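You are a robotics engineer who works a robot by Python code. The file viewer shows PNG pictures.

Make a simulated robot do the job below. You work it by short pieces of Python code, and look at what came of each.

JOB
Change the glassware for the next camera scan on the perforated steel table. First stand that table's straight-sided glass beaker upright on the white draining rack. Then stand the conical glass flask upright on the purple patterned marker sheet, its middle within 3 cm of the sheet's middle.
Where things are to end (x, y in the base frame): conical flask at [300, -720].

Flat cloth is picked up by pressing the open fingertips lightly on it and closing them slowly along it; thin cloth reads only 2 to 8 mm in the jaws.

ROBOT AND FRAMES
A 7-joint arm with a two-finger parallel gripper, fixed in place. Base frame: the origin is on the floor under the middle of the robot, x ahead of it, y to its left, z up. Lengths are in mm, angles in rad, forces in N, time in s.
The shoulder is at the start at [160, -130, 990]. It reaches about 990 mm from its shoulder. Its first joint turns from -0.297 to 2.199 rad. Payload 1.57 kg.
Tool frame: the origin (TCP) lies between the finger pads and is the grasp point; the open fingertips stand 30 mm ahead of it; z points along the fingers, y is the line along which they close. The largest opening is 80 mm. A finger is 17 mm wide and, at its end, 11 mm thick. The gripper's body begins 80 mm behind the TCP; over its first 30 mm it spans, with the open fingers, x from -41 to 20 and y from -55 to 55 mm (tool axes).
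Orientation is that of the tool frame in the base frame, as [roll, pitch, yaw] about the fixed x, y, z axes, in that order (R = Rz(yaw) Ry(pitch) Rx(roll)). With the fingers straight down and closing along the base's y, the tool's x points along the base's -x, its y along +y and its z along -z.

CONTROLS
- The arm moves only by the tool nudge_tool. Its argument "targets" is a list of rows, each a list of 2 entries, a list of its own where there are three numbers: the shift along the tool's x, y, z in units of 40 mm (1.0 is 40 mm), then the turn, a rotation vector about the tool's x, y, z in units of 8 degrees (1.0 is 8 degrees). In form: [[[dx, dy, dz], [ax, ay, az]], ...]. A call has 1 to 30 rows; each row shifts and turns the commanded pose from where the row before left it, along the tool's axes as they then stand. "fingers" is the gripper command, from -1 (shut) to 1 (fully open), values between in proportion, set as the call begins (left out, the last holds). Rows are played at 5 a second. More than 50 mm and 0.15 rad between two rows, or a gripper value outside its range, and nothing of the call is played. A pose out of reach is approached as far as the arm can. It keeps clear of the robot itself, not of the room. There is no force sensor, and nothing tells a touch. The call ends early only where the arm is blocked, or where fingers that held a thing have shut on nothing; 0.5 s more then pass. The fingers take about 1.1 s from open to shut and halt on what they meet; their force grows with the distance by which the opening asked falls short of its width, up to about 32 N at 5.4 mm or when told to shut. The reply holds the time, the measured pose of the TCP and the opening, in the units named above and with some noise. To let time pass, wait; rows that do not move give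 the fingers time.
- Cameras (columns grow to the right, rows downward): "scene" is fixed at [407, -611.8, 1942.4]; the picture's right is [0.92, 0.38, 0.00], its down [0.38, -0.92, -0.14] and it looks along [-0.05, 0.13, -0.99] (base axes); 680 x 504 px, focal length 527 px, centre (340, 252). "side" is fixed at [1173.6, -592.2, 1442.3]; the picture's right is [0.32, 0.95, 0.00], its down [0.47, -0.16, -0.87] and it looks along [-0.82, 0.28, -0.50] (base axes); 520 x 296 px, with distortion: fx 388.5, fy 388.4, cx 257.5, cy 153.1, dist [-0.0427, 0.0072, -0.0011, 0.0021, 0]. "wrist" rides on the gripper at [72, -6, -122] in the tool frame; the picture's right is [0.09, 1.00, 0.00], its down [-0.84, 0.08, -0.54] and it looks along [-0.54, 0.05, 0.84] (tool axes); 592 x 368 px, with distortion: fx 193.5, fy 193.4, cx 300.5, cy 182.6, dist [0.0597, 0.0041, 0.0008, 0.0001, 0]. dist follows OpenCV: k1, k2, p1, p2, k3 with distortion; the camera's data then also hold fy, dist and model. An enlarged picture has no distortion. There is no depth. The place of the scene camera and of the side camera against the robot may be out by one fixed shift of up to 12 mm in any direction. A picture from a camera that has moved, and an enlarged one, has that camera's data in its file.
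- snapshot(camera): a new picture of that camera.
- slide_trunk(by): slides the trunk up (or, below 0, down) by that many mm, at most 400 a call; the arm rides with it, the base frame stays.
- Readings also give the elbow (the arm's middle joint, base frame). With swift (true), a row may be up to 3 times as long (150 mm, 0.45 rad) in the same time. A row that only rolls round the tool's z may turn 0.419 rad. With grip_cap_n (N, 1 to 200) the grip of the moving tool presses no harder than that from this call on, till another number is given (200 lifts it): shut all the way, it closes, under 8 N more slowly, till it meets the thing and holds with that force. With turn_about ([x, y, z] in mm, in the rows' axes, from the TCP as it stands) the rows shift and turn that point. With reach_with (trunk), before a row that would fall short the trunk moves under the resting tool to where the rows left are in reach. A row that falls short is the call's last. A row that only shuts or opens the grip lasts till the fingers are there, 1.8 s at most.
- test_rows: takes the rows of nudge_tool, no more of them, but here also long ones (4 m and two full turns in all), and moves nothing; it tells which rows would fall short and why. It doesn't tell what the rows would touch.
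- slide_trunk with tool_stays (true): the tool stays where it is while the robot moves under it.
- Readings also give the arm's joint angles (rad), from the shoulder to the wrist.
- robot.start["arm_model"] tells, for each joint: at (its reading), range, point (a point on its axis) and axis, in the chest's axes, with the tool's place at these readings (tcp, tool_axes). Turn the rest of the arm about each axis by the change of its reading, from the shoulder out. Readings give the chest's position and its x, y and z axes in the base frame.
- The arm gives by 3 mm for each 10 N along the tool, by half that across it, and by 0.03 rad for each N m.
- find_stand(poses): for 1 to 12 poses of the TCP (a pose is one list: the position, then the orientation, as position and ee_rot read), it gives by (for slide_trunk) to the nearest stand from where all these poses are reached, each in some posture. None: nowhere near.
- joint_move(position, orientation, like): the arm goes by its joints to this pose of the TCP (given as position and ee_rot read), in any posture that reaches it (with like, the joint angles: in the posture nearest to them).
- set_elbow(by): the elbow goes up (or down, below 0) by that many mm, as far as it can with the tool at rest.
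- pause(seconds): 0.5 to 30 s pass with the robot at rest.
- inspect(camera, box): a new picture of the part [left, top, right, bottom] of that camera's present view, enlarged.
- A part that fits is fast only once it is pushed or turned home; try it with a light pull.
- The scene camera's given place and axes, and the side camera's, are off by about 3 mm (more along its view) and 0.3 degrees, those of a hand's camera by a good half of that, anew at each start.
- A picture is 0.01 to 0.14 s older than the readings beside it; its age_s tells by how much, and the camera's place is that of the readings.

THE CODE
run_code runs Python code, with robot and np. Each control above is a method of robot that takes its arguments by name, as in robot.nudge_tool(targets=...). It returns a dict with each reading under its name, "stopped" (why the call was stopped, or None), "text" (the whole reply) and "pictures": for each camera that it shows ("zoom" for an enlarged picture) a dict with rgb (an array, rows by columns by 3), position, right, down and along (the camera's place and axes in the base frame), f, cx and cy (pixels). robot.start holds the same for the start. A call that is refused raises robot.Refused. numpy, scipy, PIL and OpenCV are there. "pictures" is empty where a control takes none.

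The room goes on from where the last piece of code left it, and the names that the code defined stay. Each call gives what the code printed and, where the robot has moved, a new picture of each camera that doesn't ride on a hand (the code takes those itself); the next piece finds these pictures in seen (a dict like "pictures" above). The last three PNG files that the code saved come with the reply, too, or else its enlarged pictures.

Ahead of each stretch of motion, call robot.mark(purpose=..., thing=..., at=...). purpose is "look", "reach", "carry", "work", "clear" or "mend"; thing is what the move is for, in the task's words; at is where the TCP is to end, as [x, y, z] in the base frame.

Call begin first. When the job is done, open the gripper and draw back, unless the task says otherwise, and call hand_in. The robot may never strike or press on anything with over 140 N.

Request:
begin()

```text
The code runs in /workdir/runs/start0.
clock: 0.0
position: [708.6, -35.2, 1016.3]
ee_rot: [3.141, 0.0, 3.141]
width: 80.1
joint angles: [-0.187, 0.449, -0.024, 1.496, 0.01, 1.199, 0.162]
elbow: [365.8, -89.4, 1336.2]
trunk travel left (down, up): [-565.0, 225.0]
chest position: [160.9, 0.8, 989.5]
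chest axes: [[1.0, -0.0002, -0.0006], [0.0002, 1.0, -0.0003], [0.0006, 0.0003, 1.0]]
at 0 s; pictures: scene, side
```

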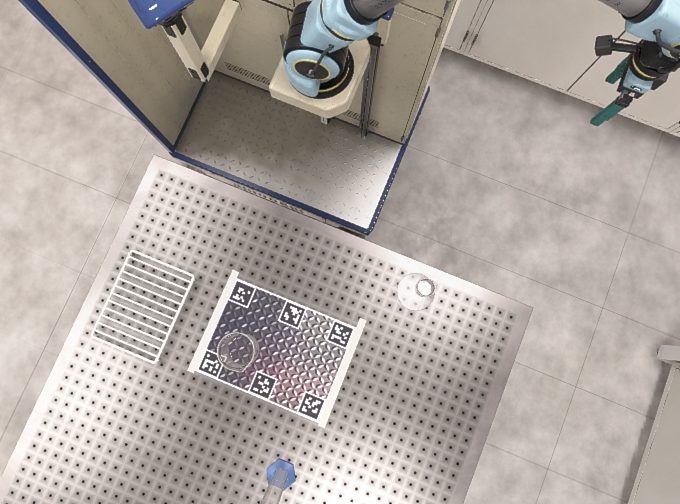

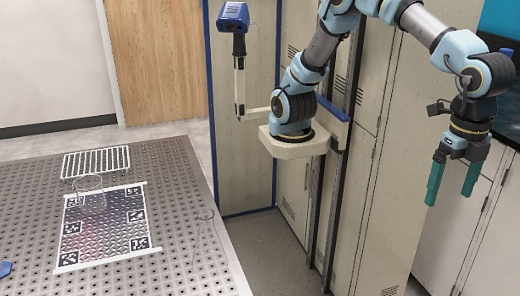

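```python
import json
print({k:v for k,v in robot.start.items() if k!='pictures'})
for k,p in robot.start['pictures'].items():
    print(k,{a:b for a,b in p.items() if a!='rgb'})
from PIL import Image
def sv(p,n): Image.fromarray(p['rgb']).save(n)
Z={}
def zoom(cam,box,n):
    r=robot.inspect(camera=cam,box=box); p=r['pictures']['zoom']; Z[n]=p; sv(p,n+'.png')
    print(n,p['rgb'].shape,{a:b for a,b in p.items() if a!='rgb'}); return p
zoom('scene',[190,310,290,390],'a_beaker')
zoom('scene',[370,250,470,330],'a_flask')
zoom('scene',[75,235,215,375],'a_rack')
```

```text
{'stopped': None, 'text': 'clock: 0.0\nposition: [708.6, -35.2, 1016.3]\nee_rot: [3.141, 0.0, 3.141]\nwidth: 80.1\njoint angles: [-0.187, 0.449, -0.024, 1.496, 0.01, 1.199, 0.162]\nelbow: [365.8, -89.4, 1336.2]\ntrunk travel left (down, up): [-565.0, 225.0]\nchest position: [160.9, 0.8, 989.5]\nchest axes: [[1.0, -0.0002, -0.0006], [0.0002, 1.0, -0.0003], [0.0006, 0.0003, 1.0]]', 'clock': 0.0, 'position': [708.6, -35.2, 1016.3], 'ee_rot': [3.141, 0.0, 3.141], 'width': 80.1, 'joint angles': [-0.187, 0.449, -0.024, 1.496, 0.01, 1.199, 0.162], 'elbow': [365.8, -89.4, 1336.2], 'trunk travel left (down, up)': [-565.0, 225.0], 'chest position': [160.9, 0.8, 989.5], 'chest axes': [[1.0, -0.0002, -0.0006], [0.0002, 1.0, -0.0003], [0.0006, 0.0003, 1.0]], 'arm_model': {'at': [-0.18727, 0.44838, -0.02426, 1.49522, 0.01082, 1.19817, 0.16197], 'range': [[-0.2618, 2.16421], [-0.31416, 2.70526], [-2.56563, 2.56563], [0.03491, 2.56563], [-2.86234, 2.86234], [-2.00713, 2.00713], [-3.00197, 3.00197]], 'point': [[-0.5, -130.2, -99.6], [-0.5, -130.3, 0.4], [50.9, -120.6, 109.4], [205.6, -92.2, 346.6], [324.6, -72.4, 341.5], [547.9, -36.1, 253.2], [548.0, -36.1, 183.2]], 'axis': [[0.0006, 0.0003, -1.0], [-0.1862, 0.9825, 0.0002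], [0.4254, 0.0805, 0.9014], [-0.1646, 0.9863, -0.0103], [0.9195, 0.1497, -0.3635], [-0.1607, 0.987, -0.0002], [0.0007, -0.0001, -1.0]], 'slides': [False, False, False, False, False, False, False], 'tcp': [548.1, -36.1, 28.2], 'tool_axes': [[-1.0, 0.0005, -0.0007], [0.0005, 1.0, -0.0001], [0.0007, -0.0001, -1.0]]}}
scene {'position': array([ 407. , -611.8, 1942.4]), 'right': array([0.9249, 0.3803, 0.    ]), 'down': array([ 0.3767, -0.916 , -0.1382]), 'along': array([-0.0525,  0.1278, -0.9904]), 'f': 527.1, 'cx': 340.0, 'cy': 252.0, 'age_s': 0.073}
wrist {'position': array([ 636.1,  -42.1, 1138.4]), 'right': array([-9.160e-02,  9.958e-01, -5.000e-04]), 'down': array([0.8375, 0.0773, 0.5409]), 'along': array([ 0.5387,  0.0491, -0.8411]), 'f': 193.5, 'cx': 300.5, 'cy': 182.6, 'fy': 193.4, 'dist': array([0.0597, 0.0041, 0.0008, 0.0001, 0.    ]), 'model': 'radial', 'age_s': 0.038}
side {'position': array([1173.6, -592.2, 1442.3]), 'right': array([0.323 , 0.9464, 0.    ]), 'down': array([ 0.4699, -0.1604, -0.8681]), 'along': array([-0.8215,  0.2804, -0.4965]), 'f': 388.5, 'cx': 257.5, 'cy': 153.1, 'fy': 388.4, 'dist': array([-0.0427,  0.0072, -0.0011,  0.0021,  0.    ]), 'model': 'radial', 'age_s': 0.048}
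a_beaker (504, 680, 3) {'position': array([ 407. , -611.8, 1942.4]), 'right': array([0.9249, 0.3803, 0.    ]), 'down': array([ 0.3767, -0.916 , -0.1382]), 'along': array([-0.0525,  0.1278, -0.9904]), 'f': 3321.0, 'cx': 970.0, 'cy': -365.4, 'age_s': 0.073}
a_flask (504, 680, 3) {'position': array([ 407. , -611.8, 1942.4]), 'right': array([0.9249, 0.3803, 0.    ]), 'down': array([ 0.3767, -0.916 , -0.1382]), 'along': array([-0.0525,  0.1278, -0.9904]), 'f': 3321.0, 'cx': -164.0, 'cy': 12.6, 'age_s': 0.073}
a_rack (504, 680, 3) {'position': array([ 407. , -611.8, 1942.4]), 'right': array([0.9249, 0.3803, 0.    ]), 'down': array([ 0.3767, -0.916 , -0.1382]), 'along': array([-0.0525,  0.1278, -0.9904]), 'f': 1897.7, 'cx': 1042.0, 'cy': 61.2, 'age_s': 0.073}
at 0 s; pictures: a_beaker.png, a_flask.png, a_rack.png
```

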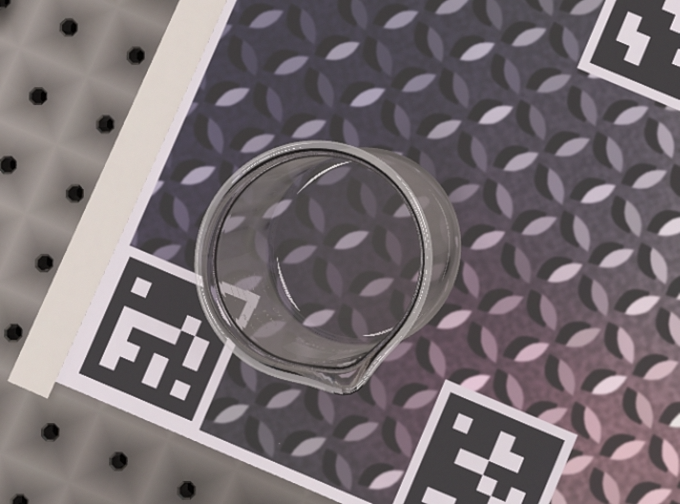

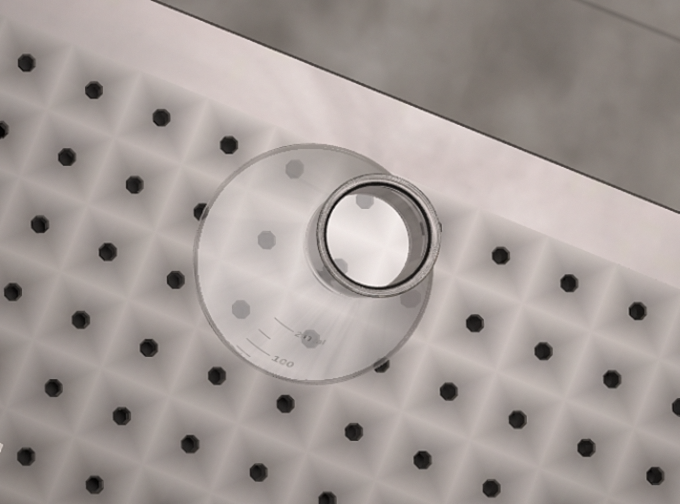

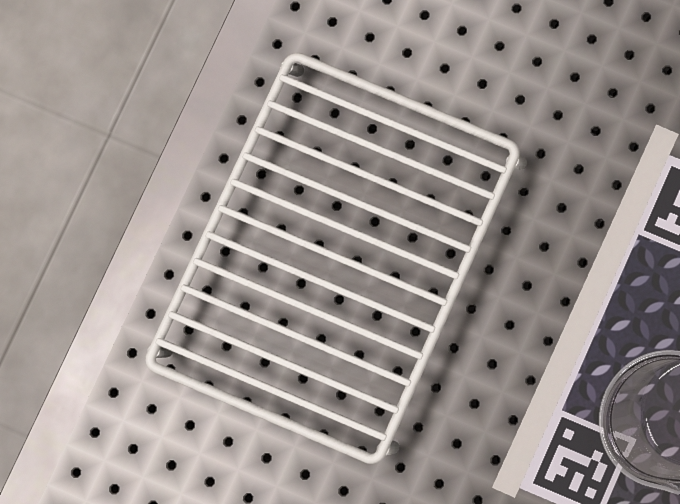

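```python
zoom('side',[55,160,135,225],'s_beaker')
zoom('side',[165,200,255,290],'s_flask')
zoom('side',[50,130,150,195],'s_rack')
```

```text
s_beaker (295, 520, 3) {'position': array([1173.6, -592.2, 1442.3]), 'right': array([0.323 , 0.9464, 0.    ]), 'down': array([ 0.4699, -0.1604, -0.8681]), 'along': array([-0.8215,  0.2804, -0.4965]), 'f': 1733.2, 'cx': 994.2, 'cy': -31.3, 'age_s': 0.048}
s_flask (295, 520, 3) {'position': array([1173.6, -592.2, 1442.3]), 'right': array([0.323 , 0.9464, 0.    ]), 'down': array([ 0.4699, -0.1604, -0.8681]), 'along': array([-0.8215,  0.2804, -0.4965]), 'f': 1255.8, 'cx': 415.0, 'cy': -151.8, 'age_s': 0.048}
s_rack (295, 520, 3) {'position': array([1173.6, -592.2, 1442.3]), 'right': array([0.323 , 0.9464, 0.    ]), 'down': array([ 0.4699, -0.1604, -0.8681]), 'along': array([-0.8215,  0.2804, -0.4965]), 'f': 1739.9, 'cx': 974.1, 'cy': 104.2, 'age_s': 0.048}
at 0 s; pictures: s_beaker.png, s_flask.png, s_rack.png
```

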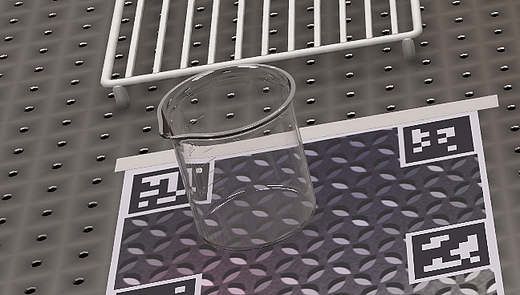

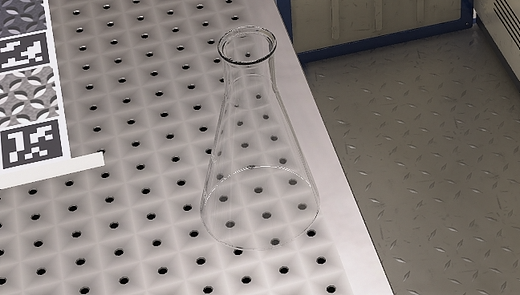

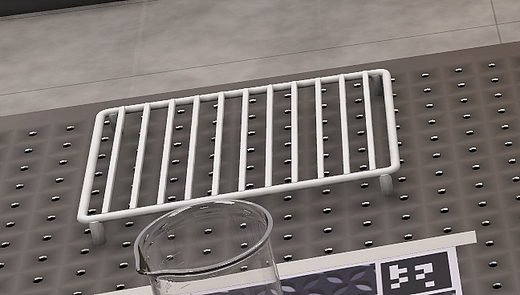

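```python
import cv2
def ray(p,u,v):
    if 'dist' in p and p.get('dist') is not None:
        K=np.array([[p['f'],0,p['cx']],[0,p.get('fy',p['f']),p['cy']],[0,0,1]])
        x,y=cv2.undistortPoints(np.array([[[u,v]]],float),K,np.array(p['dist']))[0,0]
    else: x,y=(u-p['cx'])/p['f'],(v-p['cy'])/p['f']
    d=x*np.array(p['right'])+y*np.array(p['down'])+np.array(p['along'])
    return np.array(p['position'],float),d/np.linalg.norm(d)
def proj(p,X):
    X=np.atleast_2d(X)-p['position']
    c=np.stack([X@p['right'],X@p['down'],X@p['along']],1)
    if 'dist' in p and p.get('dist') is not None:
        K=np.array([[p['f'],0,p['cx']],[0,p.get('fy',p['f']),p['cy']],[0,0,1]])
        return cv2.projectPoints(c,np.zeros(3),np.zeros(3),K,np.array(p['dist']))[0][:,0]
    return np.stack([c[:,0]/c[:,2]*p['f']+p['cx'],c[:,1]/c[:,2]*p['f']+p['cy']],1)
def tri(*obs):
    A=np.zeros((3,3));b=np.zeros(3);rs=[]
    for p,u,v in obs:
        o,d=ray(p,u,v);M=np.eye(3)-np.outer(d,d);A+=M;b+=M@o;rs.append((o,M))
    X=np.linalg.solve(A,b)
    return X.round(1),[round(float(np.linalg.norm(M@(X-o))),1) for o,M in rs]
def onz(p,u,v,z):
    o,d=ray(p,u,v);return o+d*(z-o[2])/d[2]
print('spout',tri((Z['a_beaker'],352,391),(Z['s_beaker'],163,136)))
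print('tape end',tri((Z['a_beaker'],8,381),(Z['s_beaker'],116,159)),tri((Z['a_beaker'],49,398),(Z['s_beaker'],114,171)))
print('tape end2',tri((Z['a_rack'],657,125),(Z['s_beaker'],497,95)),tri((Z['a_rack'],677,133),(Z['s_beaker'],499,106)))
print('flask top',tri((Z['a_flask'],378.5,235),(Z['s_flask'],247,44)))
print('flask base',tri((Z['a_flask'],313,263),(Z['s_flask'],260,207)))
print('rack corners')
for a,s in [((292,60),(388,73)),((515,149),(396,169)),((378,459),(83,218)),((151,362),(102,111))]:
    print(tri((Z['a_rack'],*a),(Z['s_rack'],*s)))
zoom('scene',[175,260,380,440],'a_sheet')
zoom('side',[40,170,180,280],'s_sheet')
sv(robot.start['pictures']['wrist'],'w0.png')
```

```text
spout (array([ 262.2, -773.7,  874.1]), [3.4, 3.4])
tape end (array([ 140.8, -828.3,  787.3]), [3.6, 3.6]) (array([ 156.3, -827.9,  788.6]), [3.6, 3.6])
tape end2 (array([ 142.9, -592.1,  786.7]), [3.4, 3.4]) (array([ 156.1, -592. ,  786.3]), [3.4, 3.4])
flask top (array([ 532.1, -484.7,  930.5]), [3.1, 3.1])
flask base (array([ 532.4, -484.6,  786.1]), [3.8, 3.8])
rack corners
(array([ -74.2, -638.2,  803. ]), [1.2, 1.2])
(array([  73.7, -637.7,  804.1]), [2.8, 2.8])
(array([  76.4, -835.1,  807.2]), [3.6, 3.6])
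(array([ -71.3, -835.2,  808. ]), [3.8, 3.8])
a_sheet (504, 680, 3) {'position': array([ 407. , -611.8, 1942.4]), 'right': array([0.9249, 0.3803, 0.    ]), 'down': array([ 0.3767, -0.916 , -0.1382]), 'along': array([-0.0525,  0.1278, -0.9904]), 'f': 1476.0, 'cx': 515.0, 'cy': -22.4, 'age_s': 0.073}
s_sheet (295, 520, 3) {'position': array([1173.6, -592.2, 1442.3]), 'right': array([0.323 , 0.9464, 0.    ]), 'down': array([ 0.4699, -0.1604, -0.8681]), 'along': array([-0.8215,  0.2804, -0.4965]), 'f': 1017.4, 'cx': 652.8, 'cy': -44.6, 'age_s': 0.048}
at 0 s; pictures: a_sheet.png, s_sheet.png, w0.png
```

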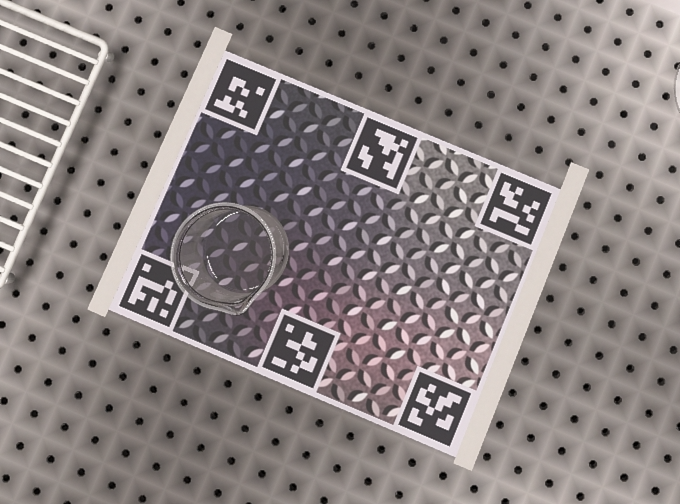

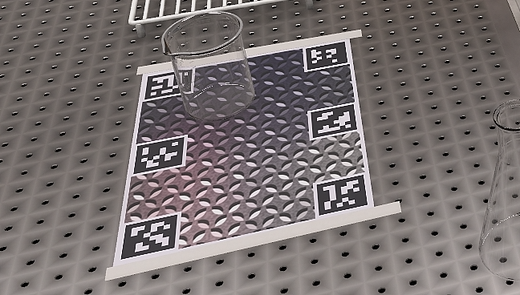

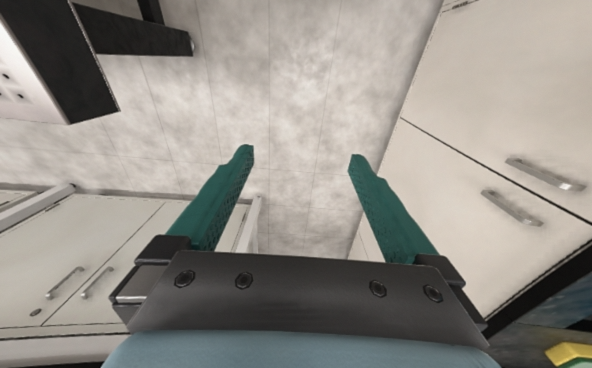

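```python
zoom('scene',[575,55,665,135],'a_grip')
zoom('side',[405,140,505,215],'s_grip')
from scipy.spatial.transform import Rotation as Ro
def RM(e): return Ro.from_euler('xyz',e).as_matrix()
P0=np.array(robot.start['position']);R0=RM(robot.start['ee_rot'])
def draw(p,pts,n,sc=2,lines=()):
    im=cv2.resize(p['rgb'],None,fx=sc,fy=sc,interpolation=cv2.INTER_CUBIC).copy()
    if len(pts):
      for u,v in proj(p,np.array(pts,float)): cv2.circle(im,(int(round(u*sc)),int(round(v*sc))),2,(255,0,0),-1)
    for L in lines:
      for u,v in proj(p,np.array(L,float)): cv2.circle(im,(int(round(u*sc)),int(round(v*sc))),1,(0,255,0),-1)
    Image.fromarray(im).save(n+'.png')
pts=[P0+R0@np.array([x,y,30]) for x in(-8.5,8.5) for y in(-51,-40,40,51)]
draw(Z['a_grip'],pts,'a_grip');draw(Z['s_grip'],pts,'s_grip');draw(robot.start['pictures']['wrist'],pts,'w0')
for a,s in [((214,27),(361,31)),((589,170),(401,212)),((472,470),(105,280)),((88,309),(137,67))]:
    print(tri((Z['a_sheet'],*a),(Z['s_sheet'],*s)), onz(Z['a_sheet'],*a,787).round(1))
```

```text
a_grip (504, 680, 3) {'position': array([ 407. , -611.8, 1942.4]), 'right': array([0.9249, 0.3803, 0.    ]), 'down': array([ 0.3767, -0.916 , -0.1382]), 'along': array([-0.0525,  0.1278, -0.9904]), 'f': 3321.0, 'cx': -1424.0, 'cy': 1241.1, 'age_s': 0.073}
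s_grip (295, 520, 3) {'position': array([1173.6, -592.2, 1442.3]), 'right': array([0.323 , 0.9464, 0.    ]), 'down': array([ 0.4699, -0.1604, -0.8681]), 'along': array([-0.8215,  0.2804, -0.4965]), 'f': 1506.1, 'cx': -513.4, 'cy': 50.9, 'age_s': 0.048}
(array([ 140.9, -592.3,  783.5]), [3.3, 3.3]) [ 141.7 -589.1  787. ]
(array([ 456.3, -583.6,  787. ]), [3.3, 3.3]) [ 456.2 -580.3  787. ]
(array([ 459. , -825.6,  788.5]), [3.5, 3.5]) [ 458.5 -822.3  787. ]
(array([ 141.2, -828.2,  787.8]), [3.9, 3.9]) [ 140.6 -824.3  787. ]
at 0 s; pictures: a_grip.png, s_grip.png, w0.png
```

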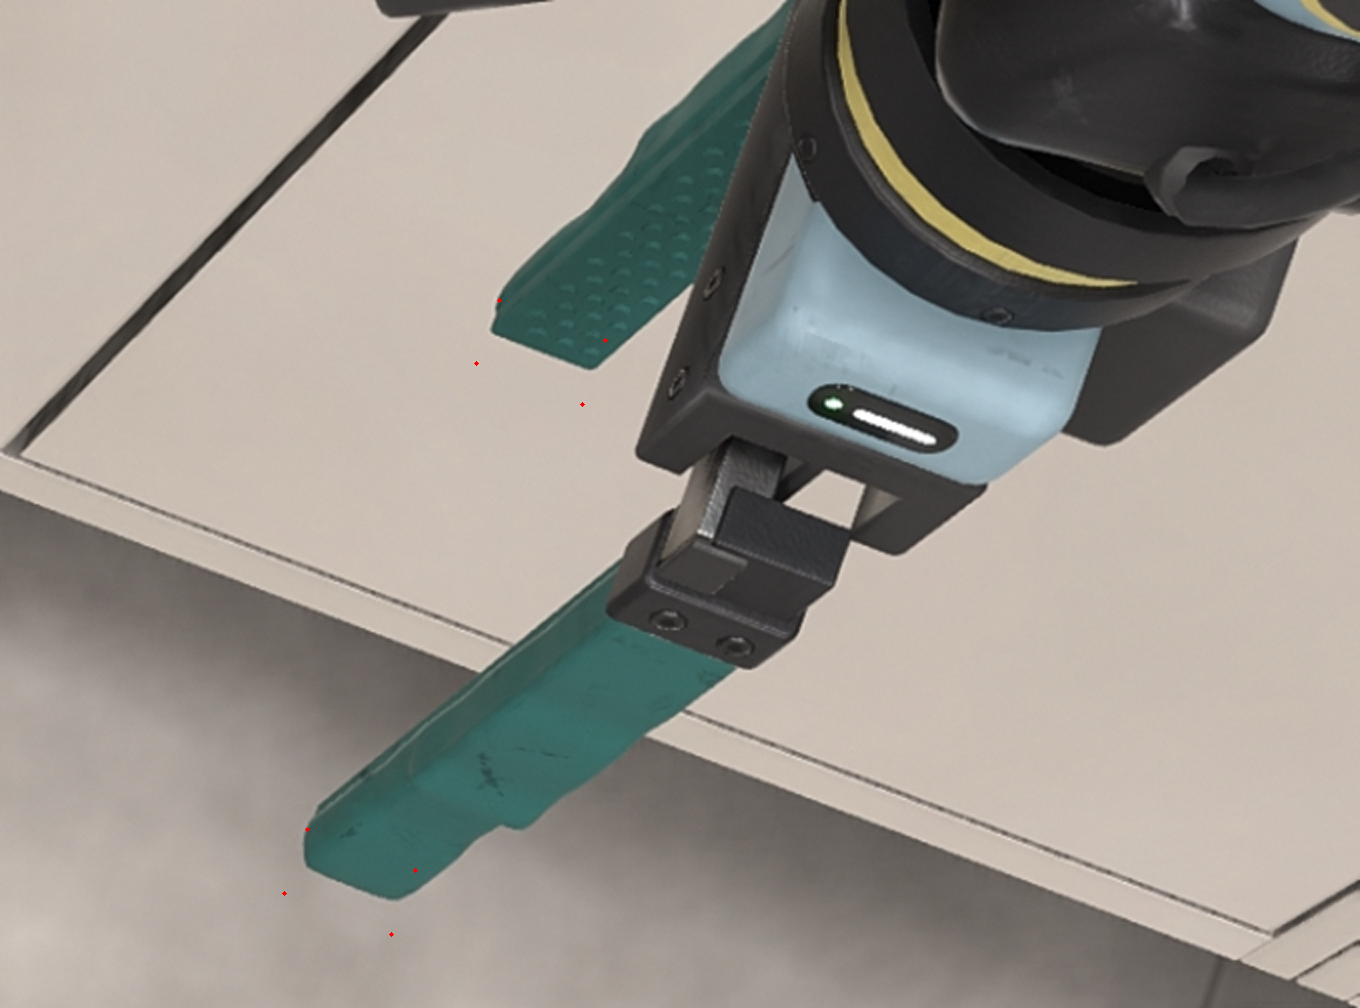

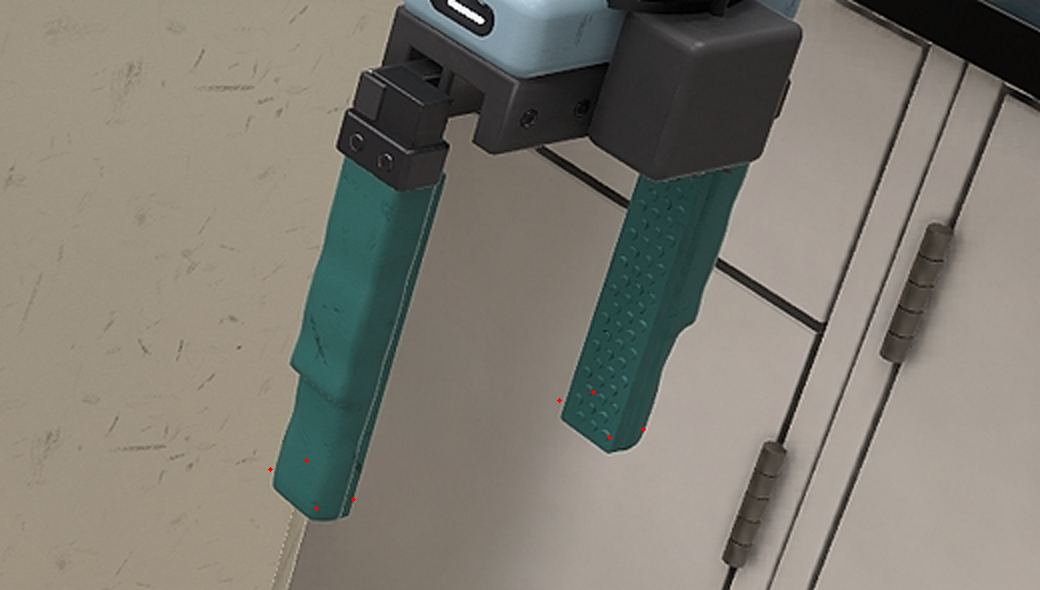

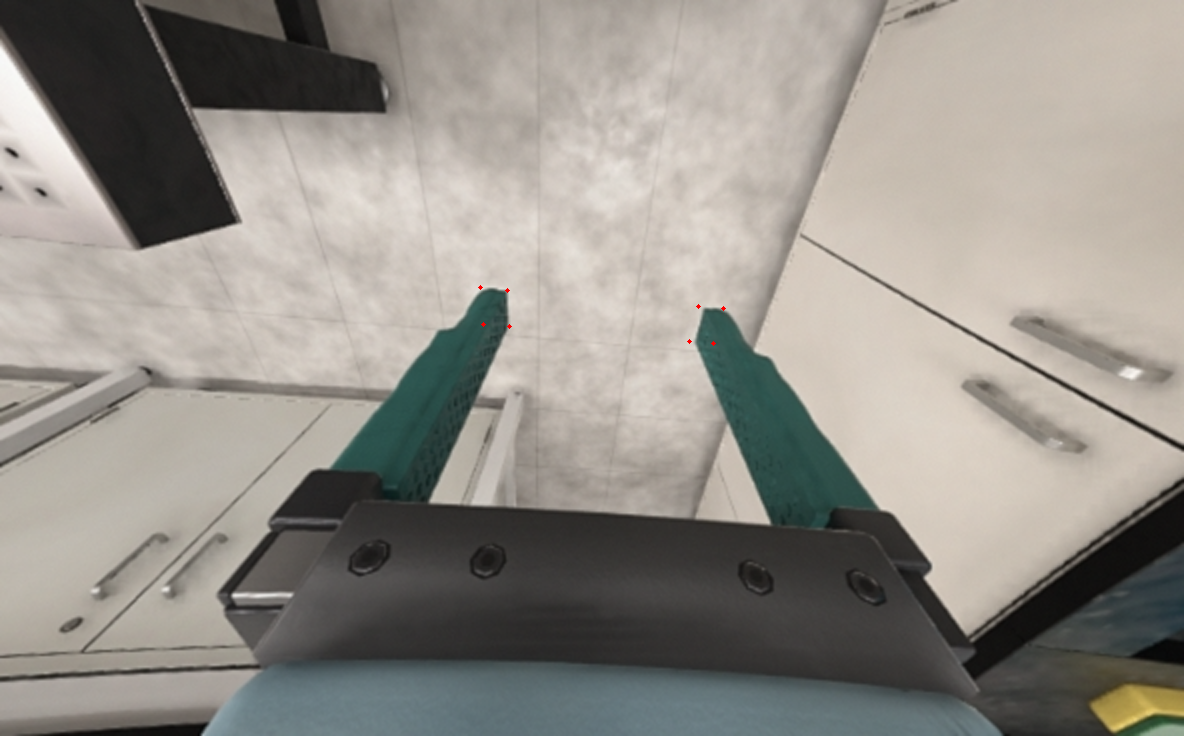

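```python
print(tri((Z['a_grip'],246,166),(Z['s_grip'],280.5,209)),P0+R0@np.array([8.5,40,30]))
print(tri((Z['a_grip'],297.5,184.5),(Z['s_grip'],305,226.5)),P0+R0@np.array([-8.5,40,30]))
def circfit(P):
    P=np.array(P);A=np.c_[2*P[:,0],2*P[:,1],np.ones(len(P))];b=(P[:,:2]**2).sum(1)
    s=np.linalg.lstsq(A,b,rcond=None)[0];r=np.sqrt(s[2]+s[0]**2+s[1]**2)
    return s[:2].round(1),round(2*r,1),np.round(np.hypot(P[:,0]-s[0],P[:,1]-s[1])-r,1)
for z in (870,874,878,882):
    print(z,'scene',circfit([onz(Z['a_beaker'],u,v,z) for u,v in [(195,262),(313,141),(433,255),(230,177),(398,176),(230,345)]]))
    print(z,'side',circfit([onz(Z['s_beaker'],u,v,z) for u,v in [(158,112),(295,88),(245,63),(190,77),(272,120),(215,139)]]))
print('base',circfit([onz(Z['s_beaker'],u,v,789) for u,v in [(198,228),(315,208),(245,251),(290,237),(215,246)]]))
for z in (926,930,934):
    print(z,'fl scene',circfit([onz(Z['a_flask'],u,v,z) for u,v in [(317,235),(440,235),(378,173),(378,297)]]))
    print(z,'fl side',circfit([onz(Z['s_flask'],u,v,z) for u,v in [(217,47),(277,42),(247,25),(247,64)]]))
print('flbase',circfit([onz(Z['a_flask'],u,v,792) for u,v in [(193,263),(313,143),(313,384),(433,272)]]))
zoom('side',[68,170,118,218],'s_beaker2')
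zoom('side',[180,205,240,280],'s_flask2')
draw(Z['s_beaker2'],[],'s_beaker2',3);draw(Z['s_flask2'],[],'s_flask2',3)
```

```text
(array([700.7,  10.4, 981.4]), [3.1, 3.1]) [700.12371817   4.82280311 986.32371141]
(array([717.1,  10.6, 981.5]), [3.1, 3.1]) [717.12371518   4.812728   986.32371141]
870 scene (array([ 233.6, -738.1]), np.float64(74.9), array([ 0.3, -0.2,  0.5,  0.3, -0.4, -0.4]))
870 side (array([ 228. , -745.5]), np.float64(78.4), array([-1.7, -1.6,  0.9,  0.7,  0.4,  1.1]))
874 scene (array([ 234.2, -737.7]), np.float64(74.6), array([ 0.3, -0.2,  0.5,  0.3, -0.4, -0.4]))
874 side (array([ 234.6, -744.4]), np.float64(77.9), array([-1.7, -1.6,  0.9,  0.7,  0.4,  1.1]))
878 scene (array([ 234.8, -737.2]), np.float64(74.3), array([ 0.3, -0.2,  0.5,  0.3, -0.4, -0.4]))
878 side (array([ 241.2, -743.4]), np.float64(77.3), array([-1.7, -1.6,  0.9,  0.7,  0.4,  1.1]))
882 scene (array([ 235.5, -736.7]), np.float64(74.0), array([ 0.3, -0.2,  0.5,  0.3, -0.4, -0.4]))
882 side (array([ 247.9, -742.3]), np.float64(76.8), array([-1.7, -1.6,  0.9,  0.7,  0.4,  1.1]))
base (array([ 234.5, -744.5]), np.float64(66.5), array([ 0.5, -0.2,  0.4,  0.3, -1. ]))
926 fl scene (array([ 532.9, -481. ]), np.float64(37.8), array([-0.1, -0.1,  0.1,  0.1]))
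926 fl side (array([ 527. , -486.9]), np.float64(39.6), array([-0.4, -0.4,  0.4,  0.4]))
930 fl scene (array([ 532.4, -481.5]), np.float64(37.7), array([-0.1, -0.1,  0.1,  0.1]))
930 fl side (array([ 532. , -487.8]), np.float64(39.3), array([-0.4, -0.4,  0.4,  0.4]))
934 fl scene (array([ 531.9, -482.1]), np.float64(37.5), array([-0.1, -0.1,  0.1,  0.1]))
934 fl side (array([ 537. , -488.6]), np.float64(39.0), array([-0.4, -0.4,  0.4,  0.4]))
flbase (array([ 532. , -481.5]), np.float64(83.2), array([-0.1,  0.1,  0.1, -0.1]))
s_beaker2 (295, 520, 3) {'position': array([1173.6, -592.2, 1442.3]), 'right': array([0.323 , 0.9464, 0.    ]), 'down': array([ 0.4699, -0.1604, -0.8681]), 'along': array([-0.8215,  0.2804, -0.4965]), 'f': 2347.2, 'cx': 1265.6, 'cy': -103.1, 'age_s': 0.048}
s_flask2 (295, 520, 3) {'position': array([1173.6, -592.2, 1442.3]), 'right': array([0.323 , 0.9464, 0.    ]), 'down': array([ 0.4699, -0.1604, -0.8681]), 'along': array([-0.8215,  0.2804, -0.4965]), 'f': 1509.4, 'cx': 446.0, 'cy': -201.9, 'age_s': 0.048}
at 0 s; pictures: s_beaker2.png, s_flask2.png
```

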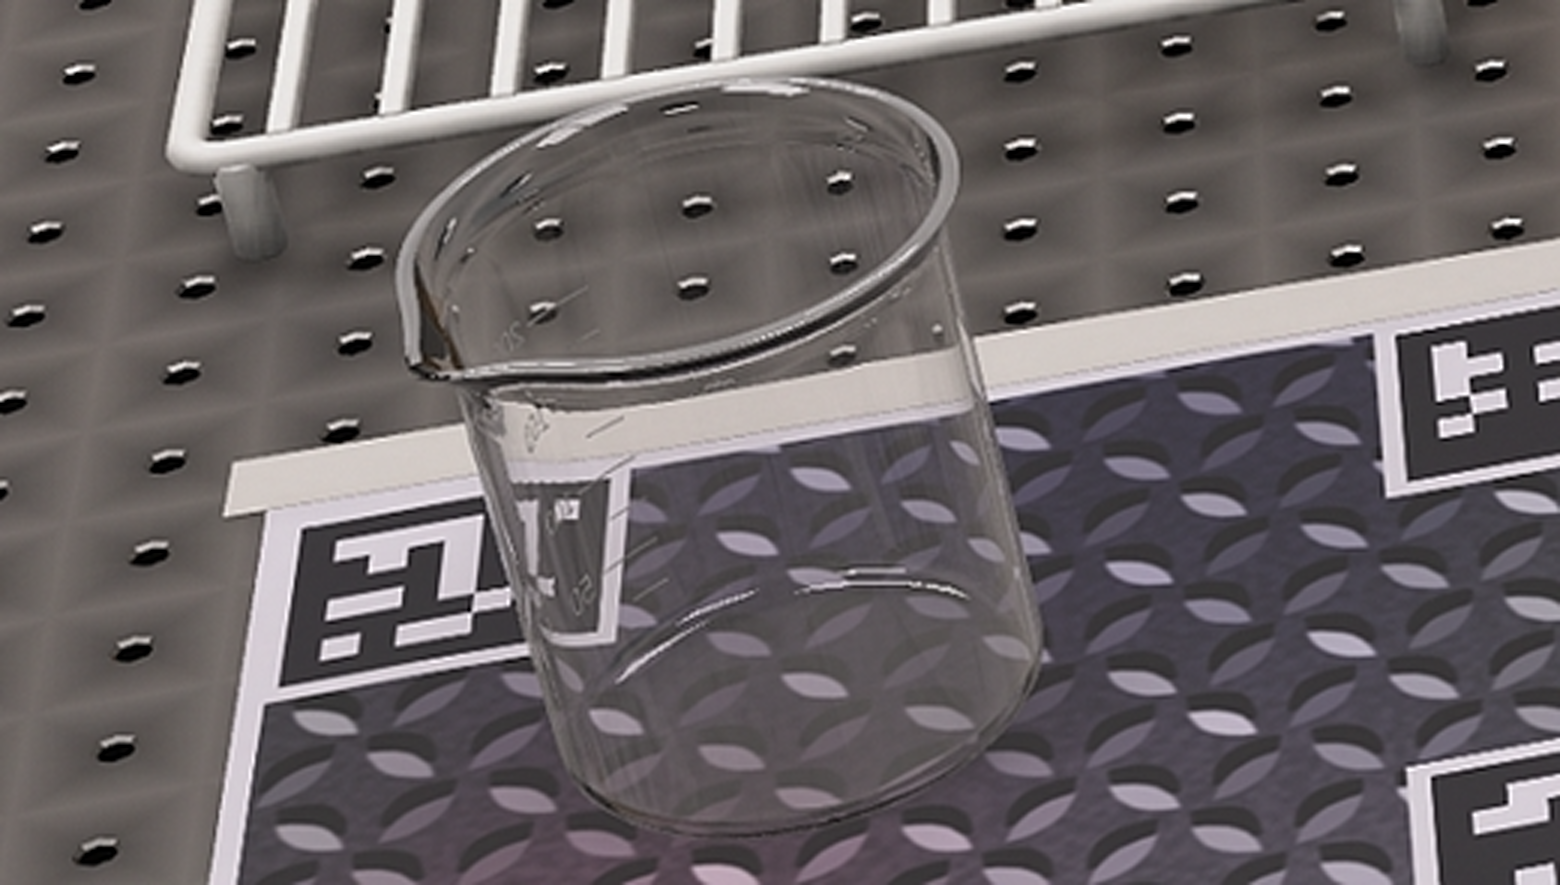

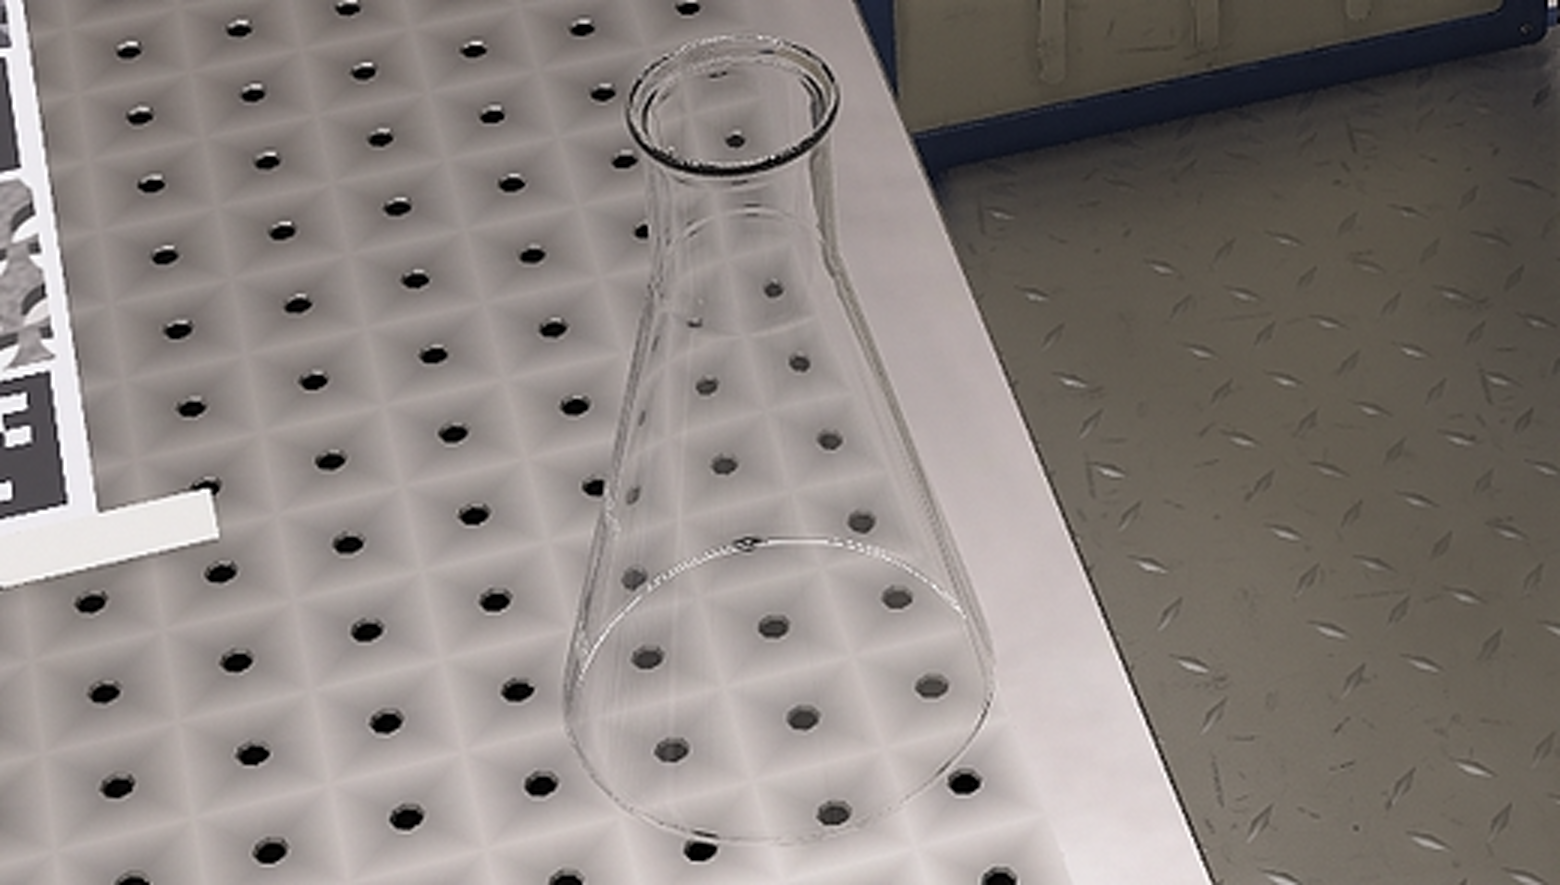

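```python
from scipy.interpolate import CubicSpline, PchipInterpolator
def RT(phi,th):
    phi,th=np.radians([phi,th])
    z=np.array([np.sin(th)*np.cos(phi),np.sin(th)*np.sin(phi),-np.cos(th)]);y=np.array([-np.sin(phi),np.cos(phi),0])
    return np.c_[np.cross(y,z),y,z]
def eul(R): return Ro.from_matrix(R).as_euler('xyz').tolist()
def plan(W,vmax=42,wmax=0.11,acc=12,dec=None,rad=60):
    """W: list of [x,y,z,phi,theta]; corners are rounded; returns sampled poses"""
    W=np.array(W,float);dec=dec or acc
    pts=[W[0]]
    def line(a,b): 
        for t in np.linspace(0,1,60)[1:]: pts.append(a+(b-a)*t)
    cur=W[0]
    for i in range(1,len(W)-1):
        la=np.linalg.norm(W[i,:3]-W[i-1,:3]);lb=np.linalg.norm(W[i+1,:3]-W[i,:3])
        r=rad[i-1] if hasattr(rad,'__len__') else rad
        a=W[i]+(W[i-1]-W[i])*min(r/la,0.5 if i>1 else 0.75);b=W[i]+(W[i+1]-W[i])*min(r/lb,0.5 if i<len(W)-2 else 0.75)
        line(cur,a)
        for t in np.linspace(0,1,60)[1:]: pts.append((1-t)**2*a+2*t*(1-t)*W[i]+t*t*b)
        cur=b
    line(cur,W[-1]);pts=np.array(pts)
    d=np.diff(pts,axis=0)
    ds=np.maximum(np.linalg.norm(d[:,:3],axis=1),np.radians(np.linalg.norm(d[:,3:],axis=1))*vmax/wmax)+1e-9
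    s=np.r_[0,np.cumsum(ds)];L=s[-1]
    ss=np.linspace(0,L,4001);sm=(ss[1:]+ss[:-1])/2
    v=np.minimum(vmax,np.minimum(np.sqrt(2*acc*sm),np.sqrt(2*dec*(L-sm))))
    t=np.r_[0,np.cumsum(np.diff(ss)/v)];n=int(np.ceil(t[-1]))
    sk=np.interp(np.linspace(0,t[-1],n+1)[1:],t,ss)
    return np.stack([np.interp(sk,s,pts[:,j]) for j in range(5)],1)
def torows(P,R,Q):
    rows=[]
    for q in Q:
        R2=RT(q[3],q[4])
        rows.append([(R.T@(q[:3]-P)/40).tolist(),(Ro.from_matrix(R.T@R2).as_rotvec()/np.radians(8)).tolist()])
        P,R=q[:3],R2
    return rows
B=np.array([234,-747,844.]);RB=RT(-88,45)
pre=B-RB[:,2]*115
Q=plan([[*P0,0,0],[400,-420,1016,-58,30],[*pre,-88,45]],rad=200)
rows=torows(P0,R0,Q);print(len(rows));print(Q.round(0))
print(robot.test_rows(targets=rows)['text'])
poses=[[*B,*eul(RB)],[1,-742,865,*eul(RT(-98,45))],[532,-490,915,*eul(RT(-50,58))],[*(np.array([532,-490,915])-RT(-50,58)[:,2]*80),*eul(RT(-50,58))],[300,-717,915,*eul(RT(-75,58))]]
print(robot.find_stand(poses=[[float(a) for a in p] for p in poses])['text'])
print('cyl',onz(robot.start['pictures']['scene'],281,474,790))
```

```text
23
[[ 7.050e+02 -4.000e+01  1.016e+03 -1.000e+00  0.000e+00]
 [ 6.930e+02 -5.400e+01  1.016e+03 -3.000e+00  1.000e+00]
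 [ 6.750e+02 -7.700e+01  1.016e+03 -6.000e+00  3.000e+00]
 [ 6.500e+02 -1.080e+02  1.016e+03 -1.100e+01  6.000e+00]
 [ 6.250e+02 -1.400e+02  1.016e+03 -1.600e+01  8.000e+00]
 [ 5.990e+02 -1.720e+02  1.016e+03 -2.100e+01  1.100e+01]
 [ 5.730e+02 -2.040e+02  1.016e+03 -2.500e+01  1.300e+01]
 [ 5.480e+02 -2.360e+02  1.016e+03 -3.000e+01  1.600e+01]
 [ 5.220e+02 -2.680e+02  1.016e+03 -3.500e+01  1.800e+01]
 [ 4.960e+02 -3.000e+02  1.015e+03 -4.000e+01  2.100e+01]
 [ 4.710e+02 -3.320e+02  1.013e+03 -4.500e+01  2.300e+01]
 [ 4.460e+02 -3.650e+02  1.010e+03 -4.900e+01  2.500e+01]
 [ 4.220e+02 -3.970e+02  1.005e+03 -5.400e+01  2.800e+01]
 [ 3.970e+02 -4.300e+02  1.000e+03 -5.800e+01  3.000e+01]
 [ 3.730e+02 -4.620e+02  9.930e+02 -6.300e+01  3.200e+01]
 [ 3.500e+02 -4.950e+02  9.840e+02 -6.700e+01  3.400e+01]
 [ 3.270e+02 -5.280e+02  9.750e+02 -7.100e+01  3.600e+01]
 [ 3.040e+02 -5.600e+02  9.640e+02 -7.500e+01  3.900e+01]
 [ 2.820e+02 -5.920e+02  9.520e+02 -7.900e+01  4.100e+01]
 [ 2.600e+02 -6.240e+02  9.410e+02 -8.300e+01  4.200e+01]
 [ 2.440e+02 -6.470e+02  9.320e+02 -8.600e+01  4.400e+01]
 [ 2.350e+02 -6.610e+02  9.270e+02 -8.700e+01  4.500e+01]
 [ 2.310e+02 -6.660e+02  9.250e+02 -8.800e+01  4.500e+01]]
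every row is in reach
by: -100.0
cyl [ 409.88881735 -942.11265721  790.        ]
at 0 s; pictures: scene, side
```

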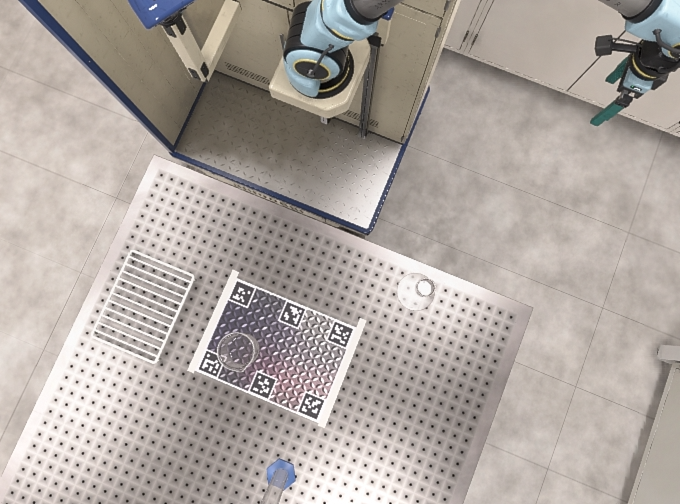

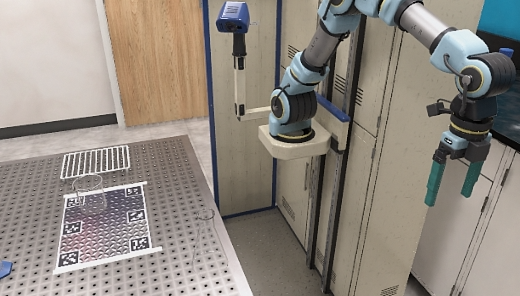

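```python
def fs(P,R): return robot.find_stand(poses=[[float(a) for a in [*P,*eul(R)]]])['text']
for p in poses: print(np.round(p,2),robot.find_stand(poses=[[float(a) for a in p]])['text'])
AM=robot.start['arm_model'];CH=np.array(robot.start['chest position'])
def fk(q):
    T=np.eye(4);pts=[]
    for i in range(7):
        a=np.array(AM['axis'][i]);p=np.array(AM['point'][i]);R=Ro.from_rotvec(a/np.linalg.norm(a)*(q[i]-AM['at'][i])).as_matrix()
        pts.append(T[:3,:3]@p+T[:3,3]+CH)
        M=np.eye(4);M[:3,:3]=R;M[:3,3]=p-R@p;T=T@M
    return T[:3,:3]@np.array(AM['tcp'])+T[:3,3]+CH,T[:3,:3]@np.array(AM['tool_axes']).T,np.array(pts)
from scipy.optimize import least_squares
def ik(P,R,q0):
    def f(q):
        p,r,_=fk(q);return np.r_[p-P,200*Ro.from_matrix(r.T@R).as_rotvec(),3*q[2]]
    s=least_squares(f,q0);return s.x
q0=np.array([0.8,0.45,0,1.9,0,0.3,0])
print('beaker',ik(B,RB,q0+[0.6,0,0,0,0,0,0]).round(2),ik(pre,RB,q0+[0.6,0,0,0,0,0,0]).round(2))
print('rack',ik(np.array([1,-742,865]),RT(-98,45),q0+[1,0,0,0,0,0,0]).round(2))
F=np.array([532,-490,915.])
for ph,th in [(-44,0),(-44,30),(-44,45),(-20,50),(-10,58),(0,58),(0,50)]:
    R=RT(ph,th);print(ph,th,fs(F-80*R[:,2],R),ik(F-80*R[:,2],R,q0).round(2),ik(F,R,q0).round(2))
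```

```text
[ 2.34e+02 -7.47e+02  8.44e+02  3.14e+00  7.90e-01  1.61e+00] by: 0.0
[ 1.00e+00 -7.42e+02  8.65e+02 -3.14e+00  7.90e-01  1.43e+00] by: 0.0
[ 532.   -490.    915.      3.14    1.01    2.27] by: 0.0
[ 488.39 -438.03  957.39    3.14    1.01    2.27] by: -100.0
[ 300.   -717.    915.     -3.14    1.01    1.83] by: 0.0
beaker [ 1.42  0.6  -0.    2.05  0.27 -0.3  -0.18] [ 1.4   0.3   0.    2.27  0.44 -0.23 -0.33]
rack [ 1.86  0.58 -0.    2.01 -0.46 -0.24  0.34]
-44 0 by: 0.0 [ 0.77  0.37  0.    1.68 -0.    1.09 -0.  ] [ 0.77  0.46  0.    1.78 -0.    0.89 -0.  ]
-44 30 by: 0.0 [ 0.77  0.08  0.    2.22  0.    0.32 -0.01] [ 0.77  0.29 -0.    2.18  0.01  0.15 -0.01]
-44 45 by: 0.0 [ 0.77  0.04  0.    2.45 -0.02 -0.13  0.01] [ 0.77  0.28 -0.    2.35 -0.01 -0.27  0.  ]
-20 50 by: 0.0 [ 1.07  0.12 -0.    2.43 -1.35 -0.55  0.79] [ 0.96  0.33 -0.    2.33 -1.04 -0.54  0.55]
-10 58 by: 0.0 [ 1.22  0.24 -0.    2.41 -1.4  -0.84  0.58] [ 1.06  0.41 -0.    2.32 -1.17 -0.79  0.46]
0 58 by: 0.0 [ 1.27  0.31  0.    2.29  1.5   0.95 -2.49] [ 1.11  0.45  0.    2.23  1.71  0.87 -2.59]
0 50 by: 0.0 [ 1.2   0.25 -0.    2.24  1.33  0.83 -2.26] [ 1.07  0.4   0.    2.2   1.55  0.73 -2.4 ]
at 0 s; pictures: scene, side
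```

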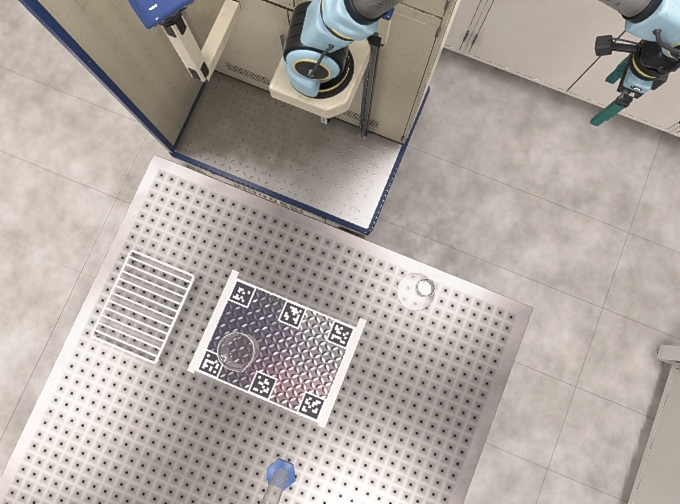

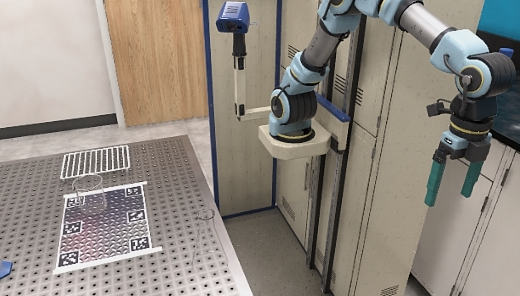

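```python
def az(P): return float(np.degrees(np.arctan2(P[1]+129.4,P[0]-160.4)))
RB=RT(az(B),45);pre=B-RB[:,2]*115
Q=plan([[*P0,0,0],[430,-440,1016,-49,22],[*pre,az(B),45]],rad=200)
for i,q in enumerate(Q):
    d=np.linalg.norm(q[:2]-P0[:2]); q[3]=az(q)-az(P0)*max(0,1-d/250)
rows=torows(P0,R0,Q);print(len(rows),max(np.linalg.norm(r[1]) for r in rows)*np.radians(8))
print(robot.test_rows(targets=rows)['text'])
np.set_printoptions(suppress=True)
# clearance of fingertips to the flask top
print(min(np.linalg.norm(q[:3]+RT(q[3],q[4])@np.array([0,y,30])-[532,-490,935]) for q in Q for y in(-50,50)))
robot.mark(purpose='reach',thing='glass beaker',at=B.tolist())
r=robot.nudge_tool(targets=rows,fingers=1);print(r['text'],r['pictures'].keys());last=Q[-1]
w1=robot.snapshot(camera='wrist')['pictures']['wrist']
def circ(c,d,n=60): return [[c[0]+d/2*np.cos(a),c[1]+d/2*np.sin(a),c[2]] for a in np.linspace(0,2*np.pi,n,endpoint=False)]
draw(w1,[],'w1',2,[circ([234,-747,879],75),circ([234,-747,792],66)])
```

```text
23 0.11049761322653062
every row is in reach
101.25577683088258
clock: 5.9
position: [225.7, -667.2, 927.0]
ee_rot: [3.137, 0.786, 1.682]
width: 80.1
joint angles: [1.751, 0.309, 0.34, 2.271, 0.41, -0.229, -0.45]
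elbow: [145.0, -290.7, 1364.9]
joints allow a turn about the tool's z of: [4.014, -5.061]
trunk travel left (down, up): [-565.0, 225.0]
chest position: [160.6, 0.3, 989.6]
chest axes: [[1.0, -0.0001, -0.0002], [0.0001, 1.0, 0.0003], [0.0002, -0.0003, 1.0]] dict_keys([])
at 6 s; pictures: scene, side, w1.png
```

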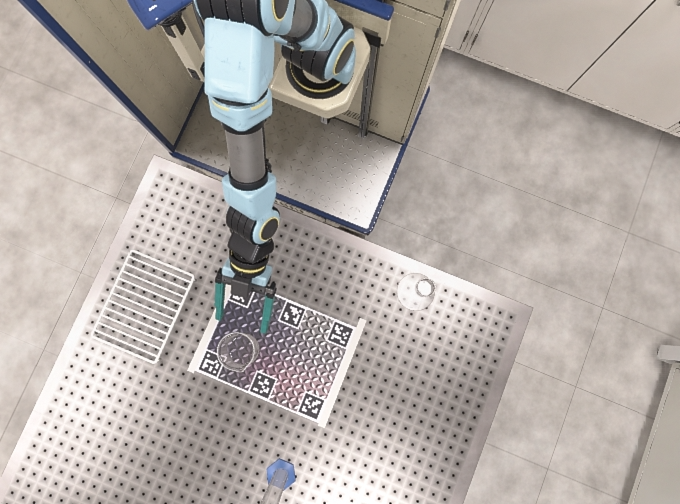

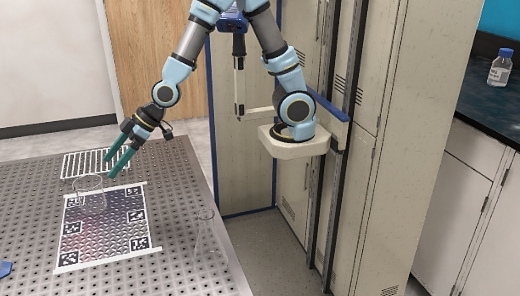

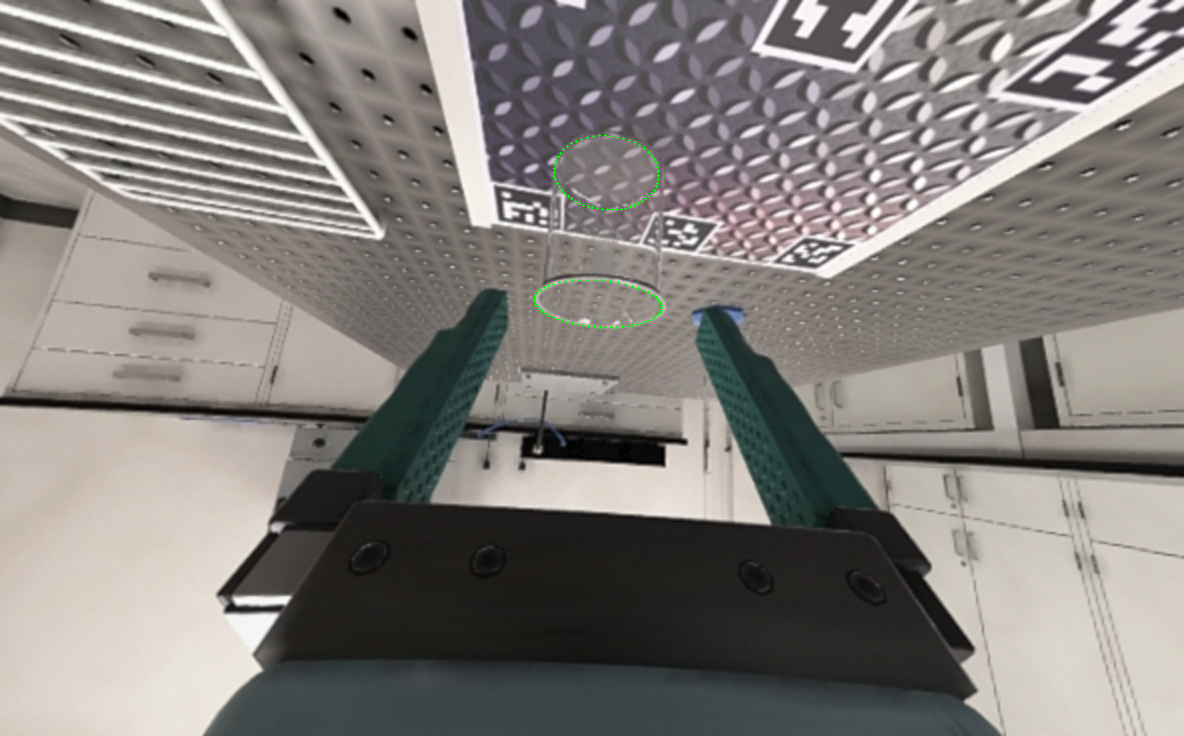

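```python
P1=np.array(r['position']);R1=RM(r['ee_rot'])
zoom('scene',[195,295,295,380],'a1');zoom('side',[70,140,140,215],'s1');zoom('wrist',[235,55,375,180],'w1z')
OFF=np.array([0.3,5.7,-4.9])
pts=np.array([P1+R1@np.array([x,y,30]) for x in(-8.5,8.5) for y in(-40,40)])
draw(Z['a1'],pts+OFF+[0,3.3,0],'a1',2,[np.array(circ([234,-747,879],75))+OFF+[0,3.3,0]]);draw(Z['s1'],pts+OFF-[0,3.3,0],'s1',3,[np.array(circ([234,-747,879],75))+OFF-[0,3.3,0]])
draw(Z['w1z'],pts,'w1z',2,[circ([234,-747,879],75),circ([234,-747,792],66)])
```

```text
a1 (504, 680, 3) {'position': array([ 407. , -611.8, 1942.4]), 'right': array([0.9249, 0.3803, 0.    ]), 'down': array([ 0.3767, -0.916 , -0.1382]), 'along': array([-0.0525,  0.1278, -0.9904]), 'f': 3125.7, 'cx': 903.3, 'cy': -255.0, 'age_s': 0.076}
s1 (295, 520, 3) {'position': array([1173.6, -592.2, 1442.3]), 'right': array([0.323 , 0.9464, 0.    ]), 'down': array([ 0.4699, -0.1604, -0.8681]), 'along': array([-0.8215,  0.2804, -0.4965]), 'f': 1509.4, 'cx': 858.9, 'cy': 50.9, 'age_s': 0.051}
w1z (373, 592, 3) {'position': array([ 201.9, -531.1,  962. ]), 'right': array([ 0.982 ,  0.179 , -0.0604]), 'down': array([ 0.0964, -0.1996,  0.9751]), 'along': array([ 0.1625, -0.9634, -0.2132]), 'f': 591.7, 'cx': 282.6, 'cy': 381.1, 'age_s': 0.041}
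at 6 s; pictures: a1.png, s1.png, w1z.png
```

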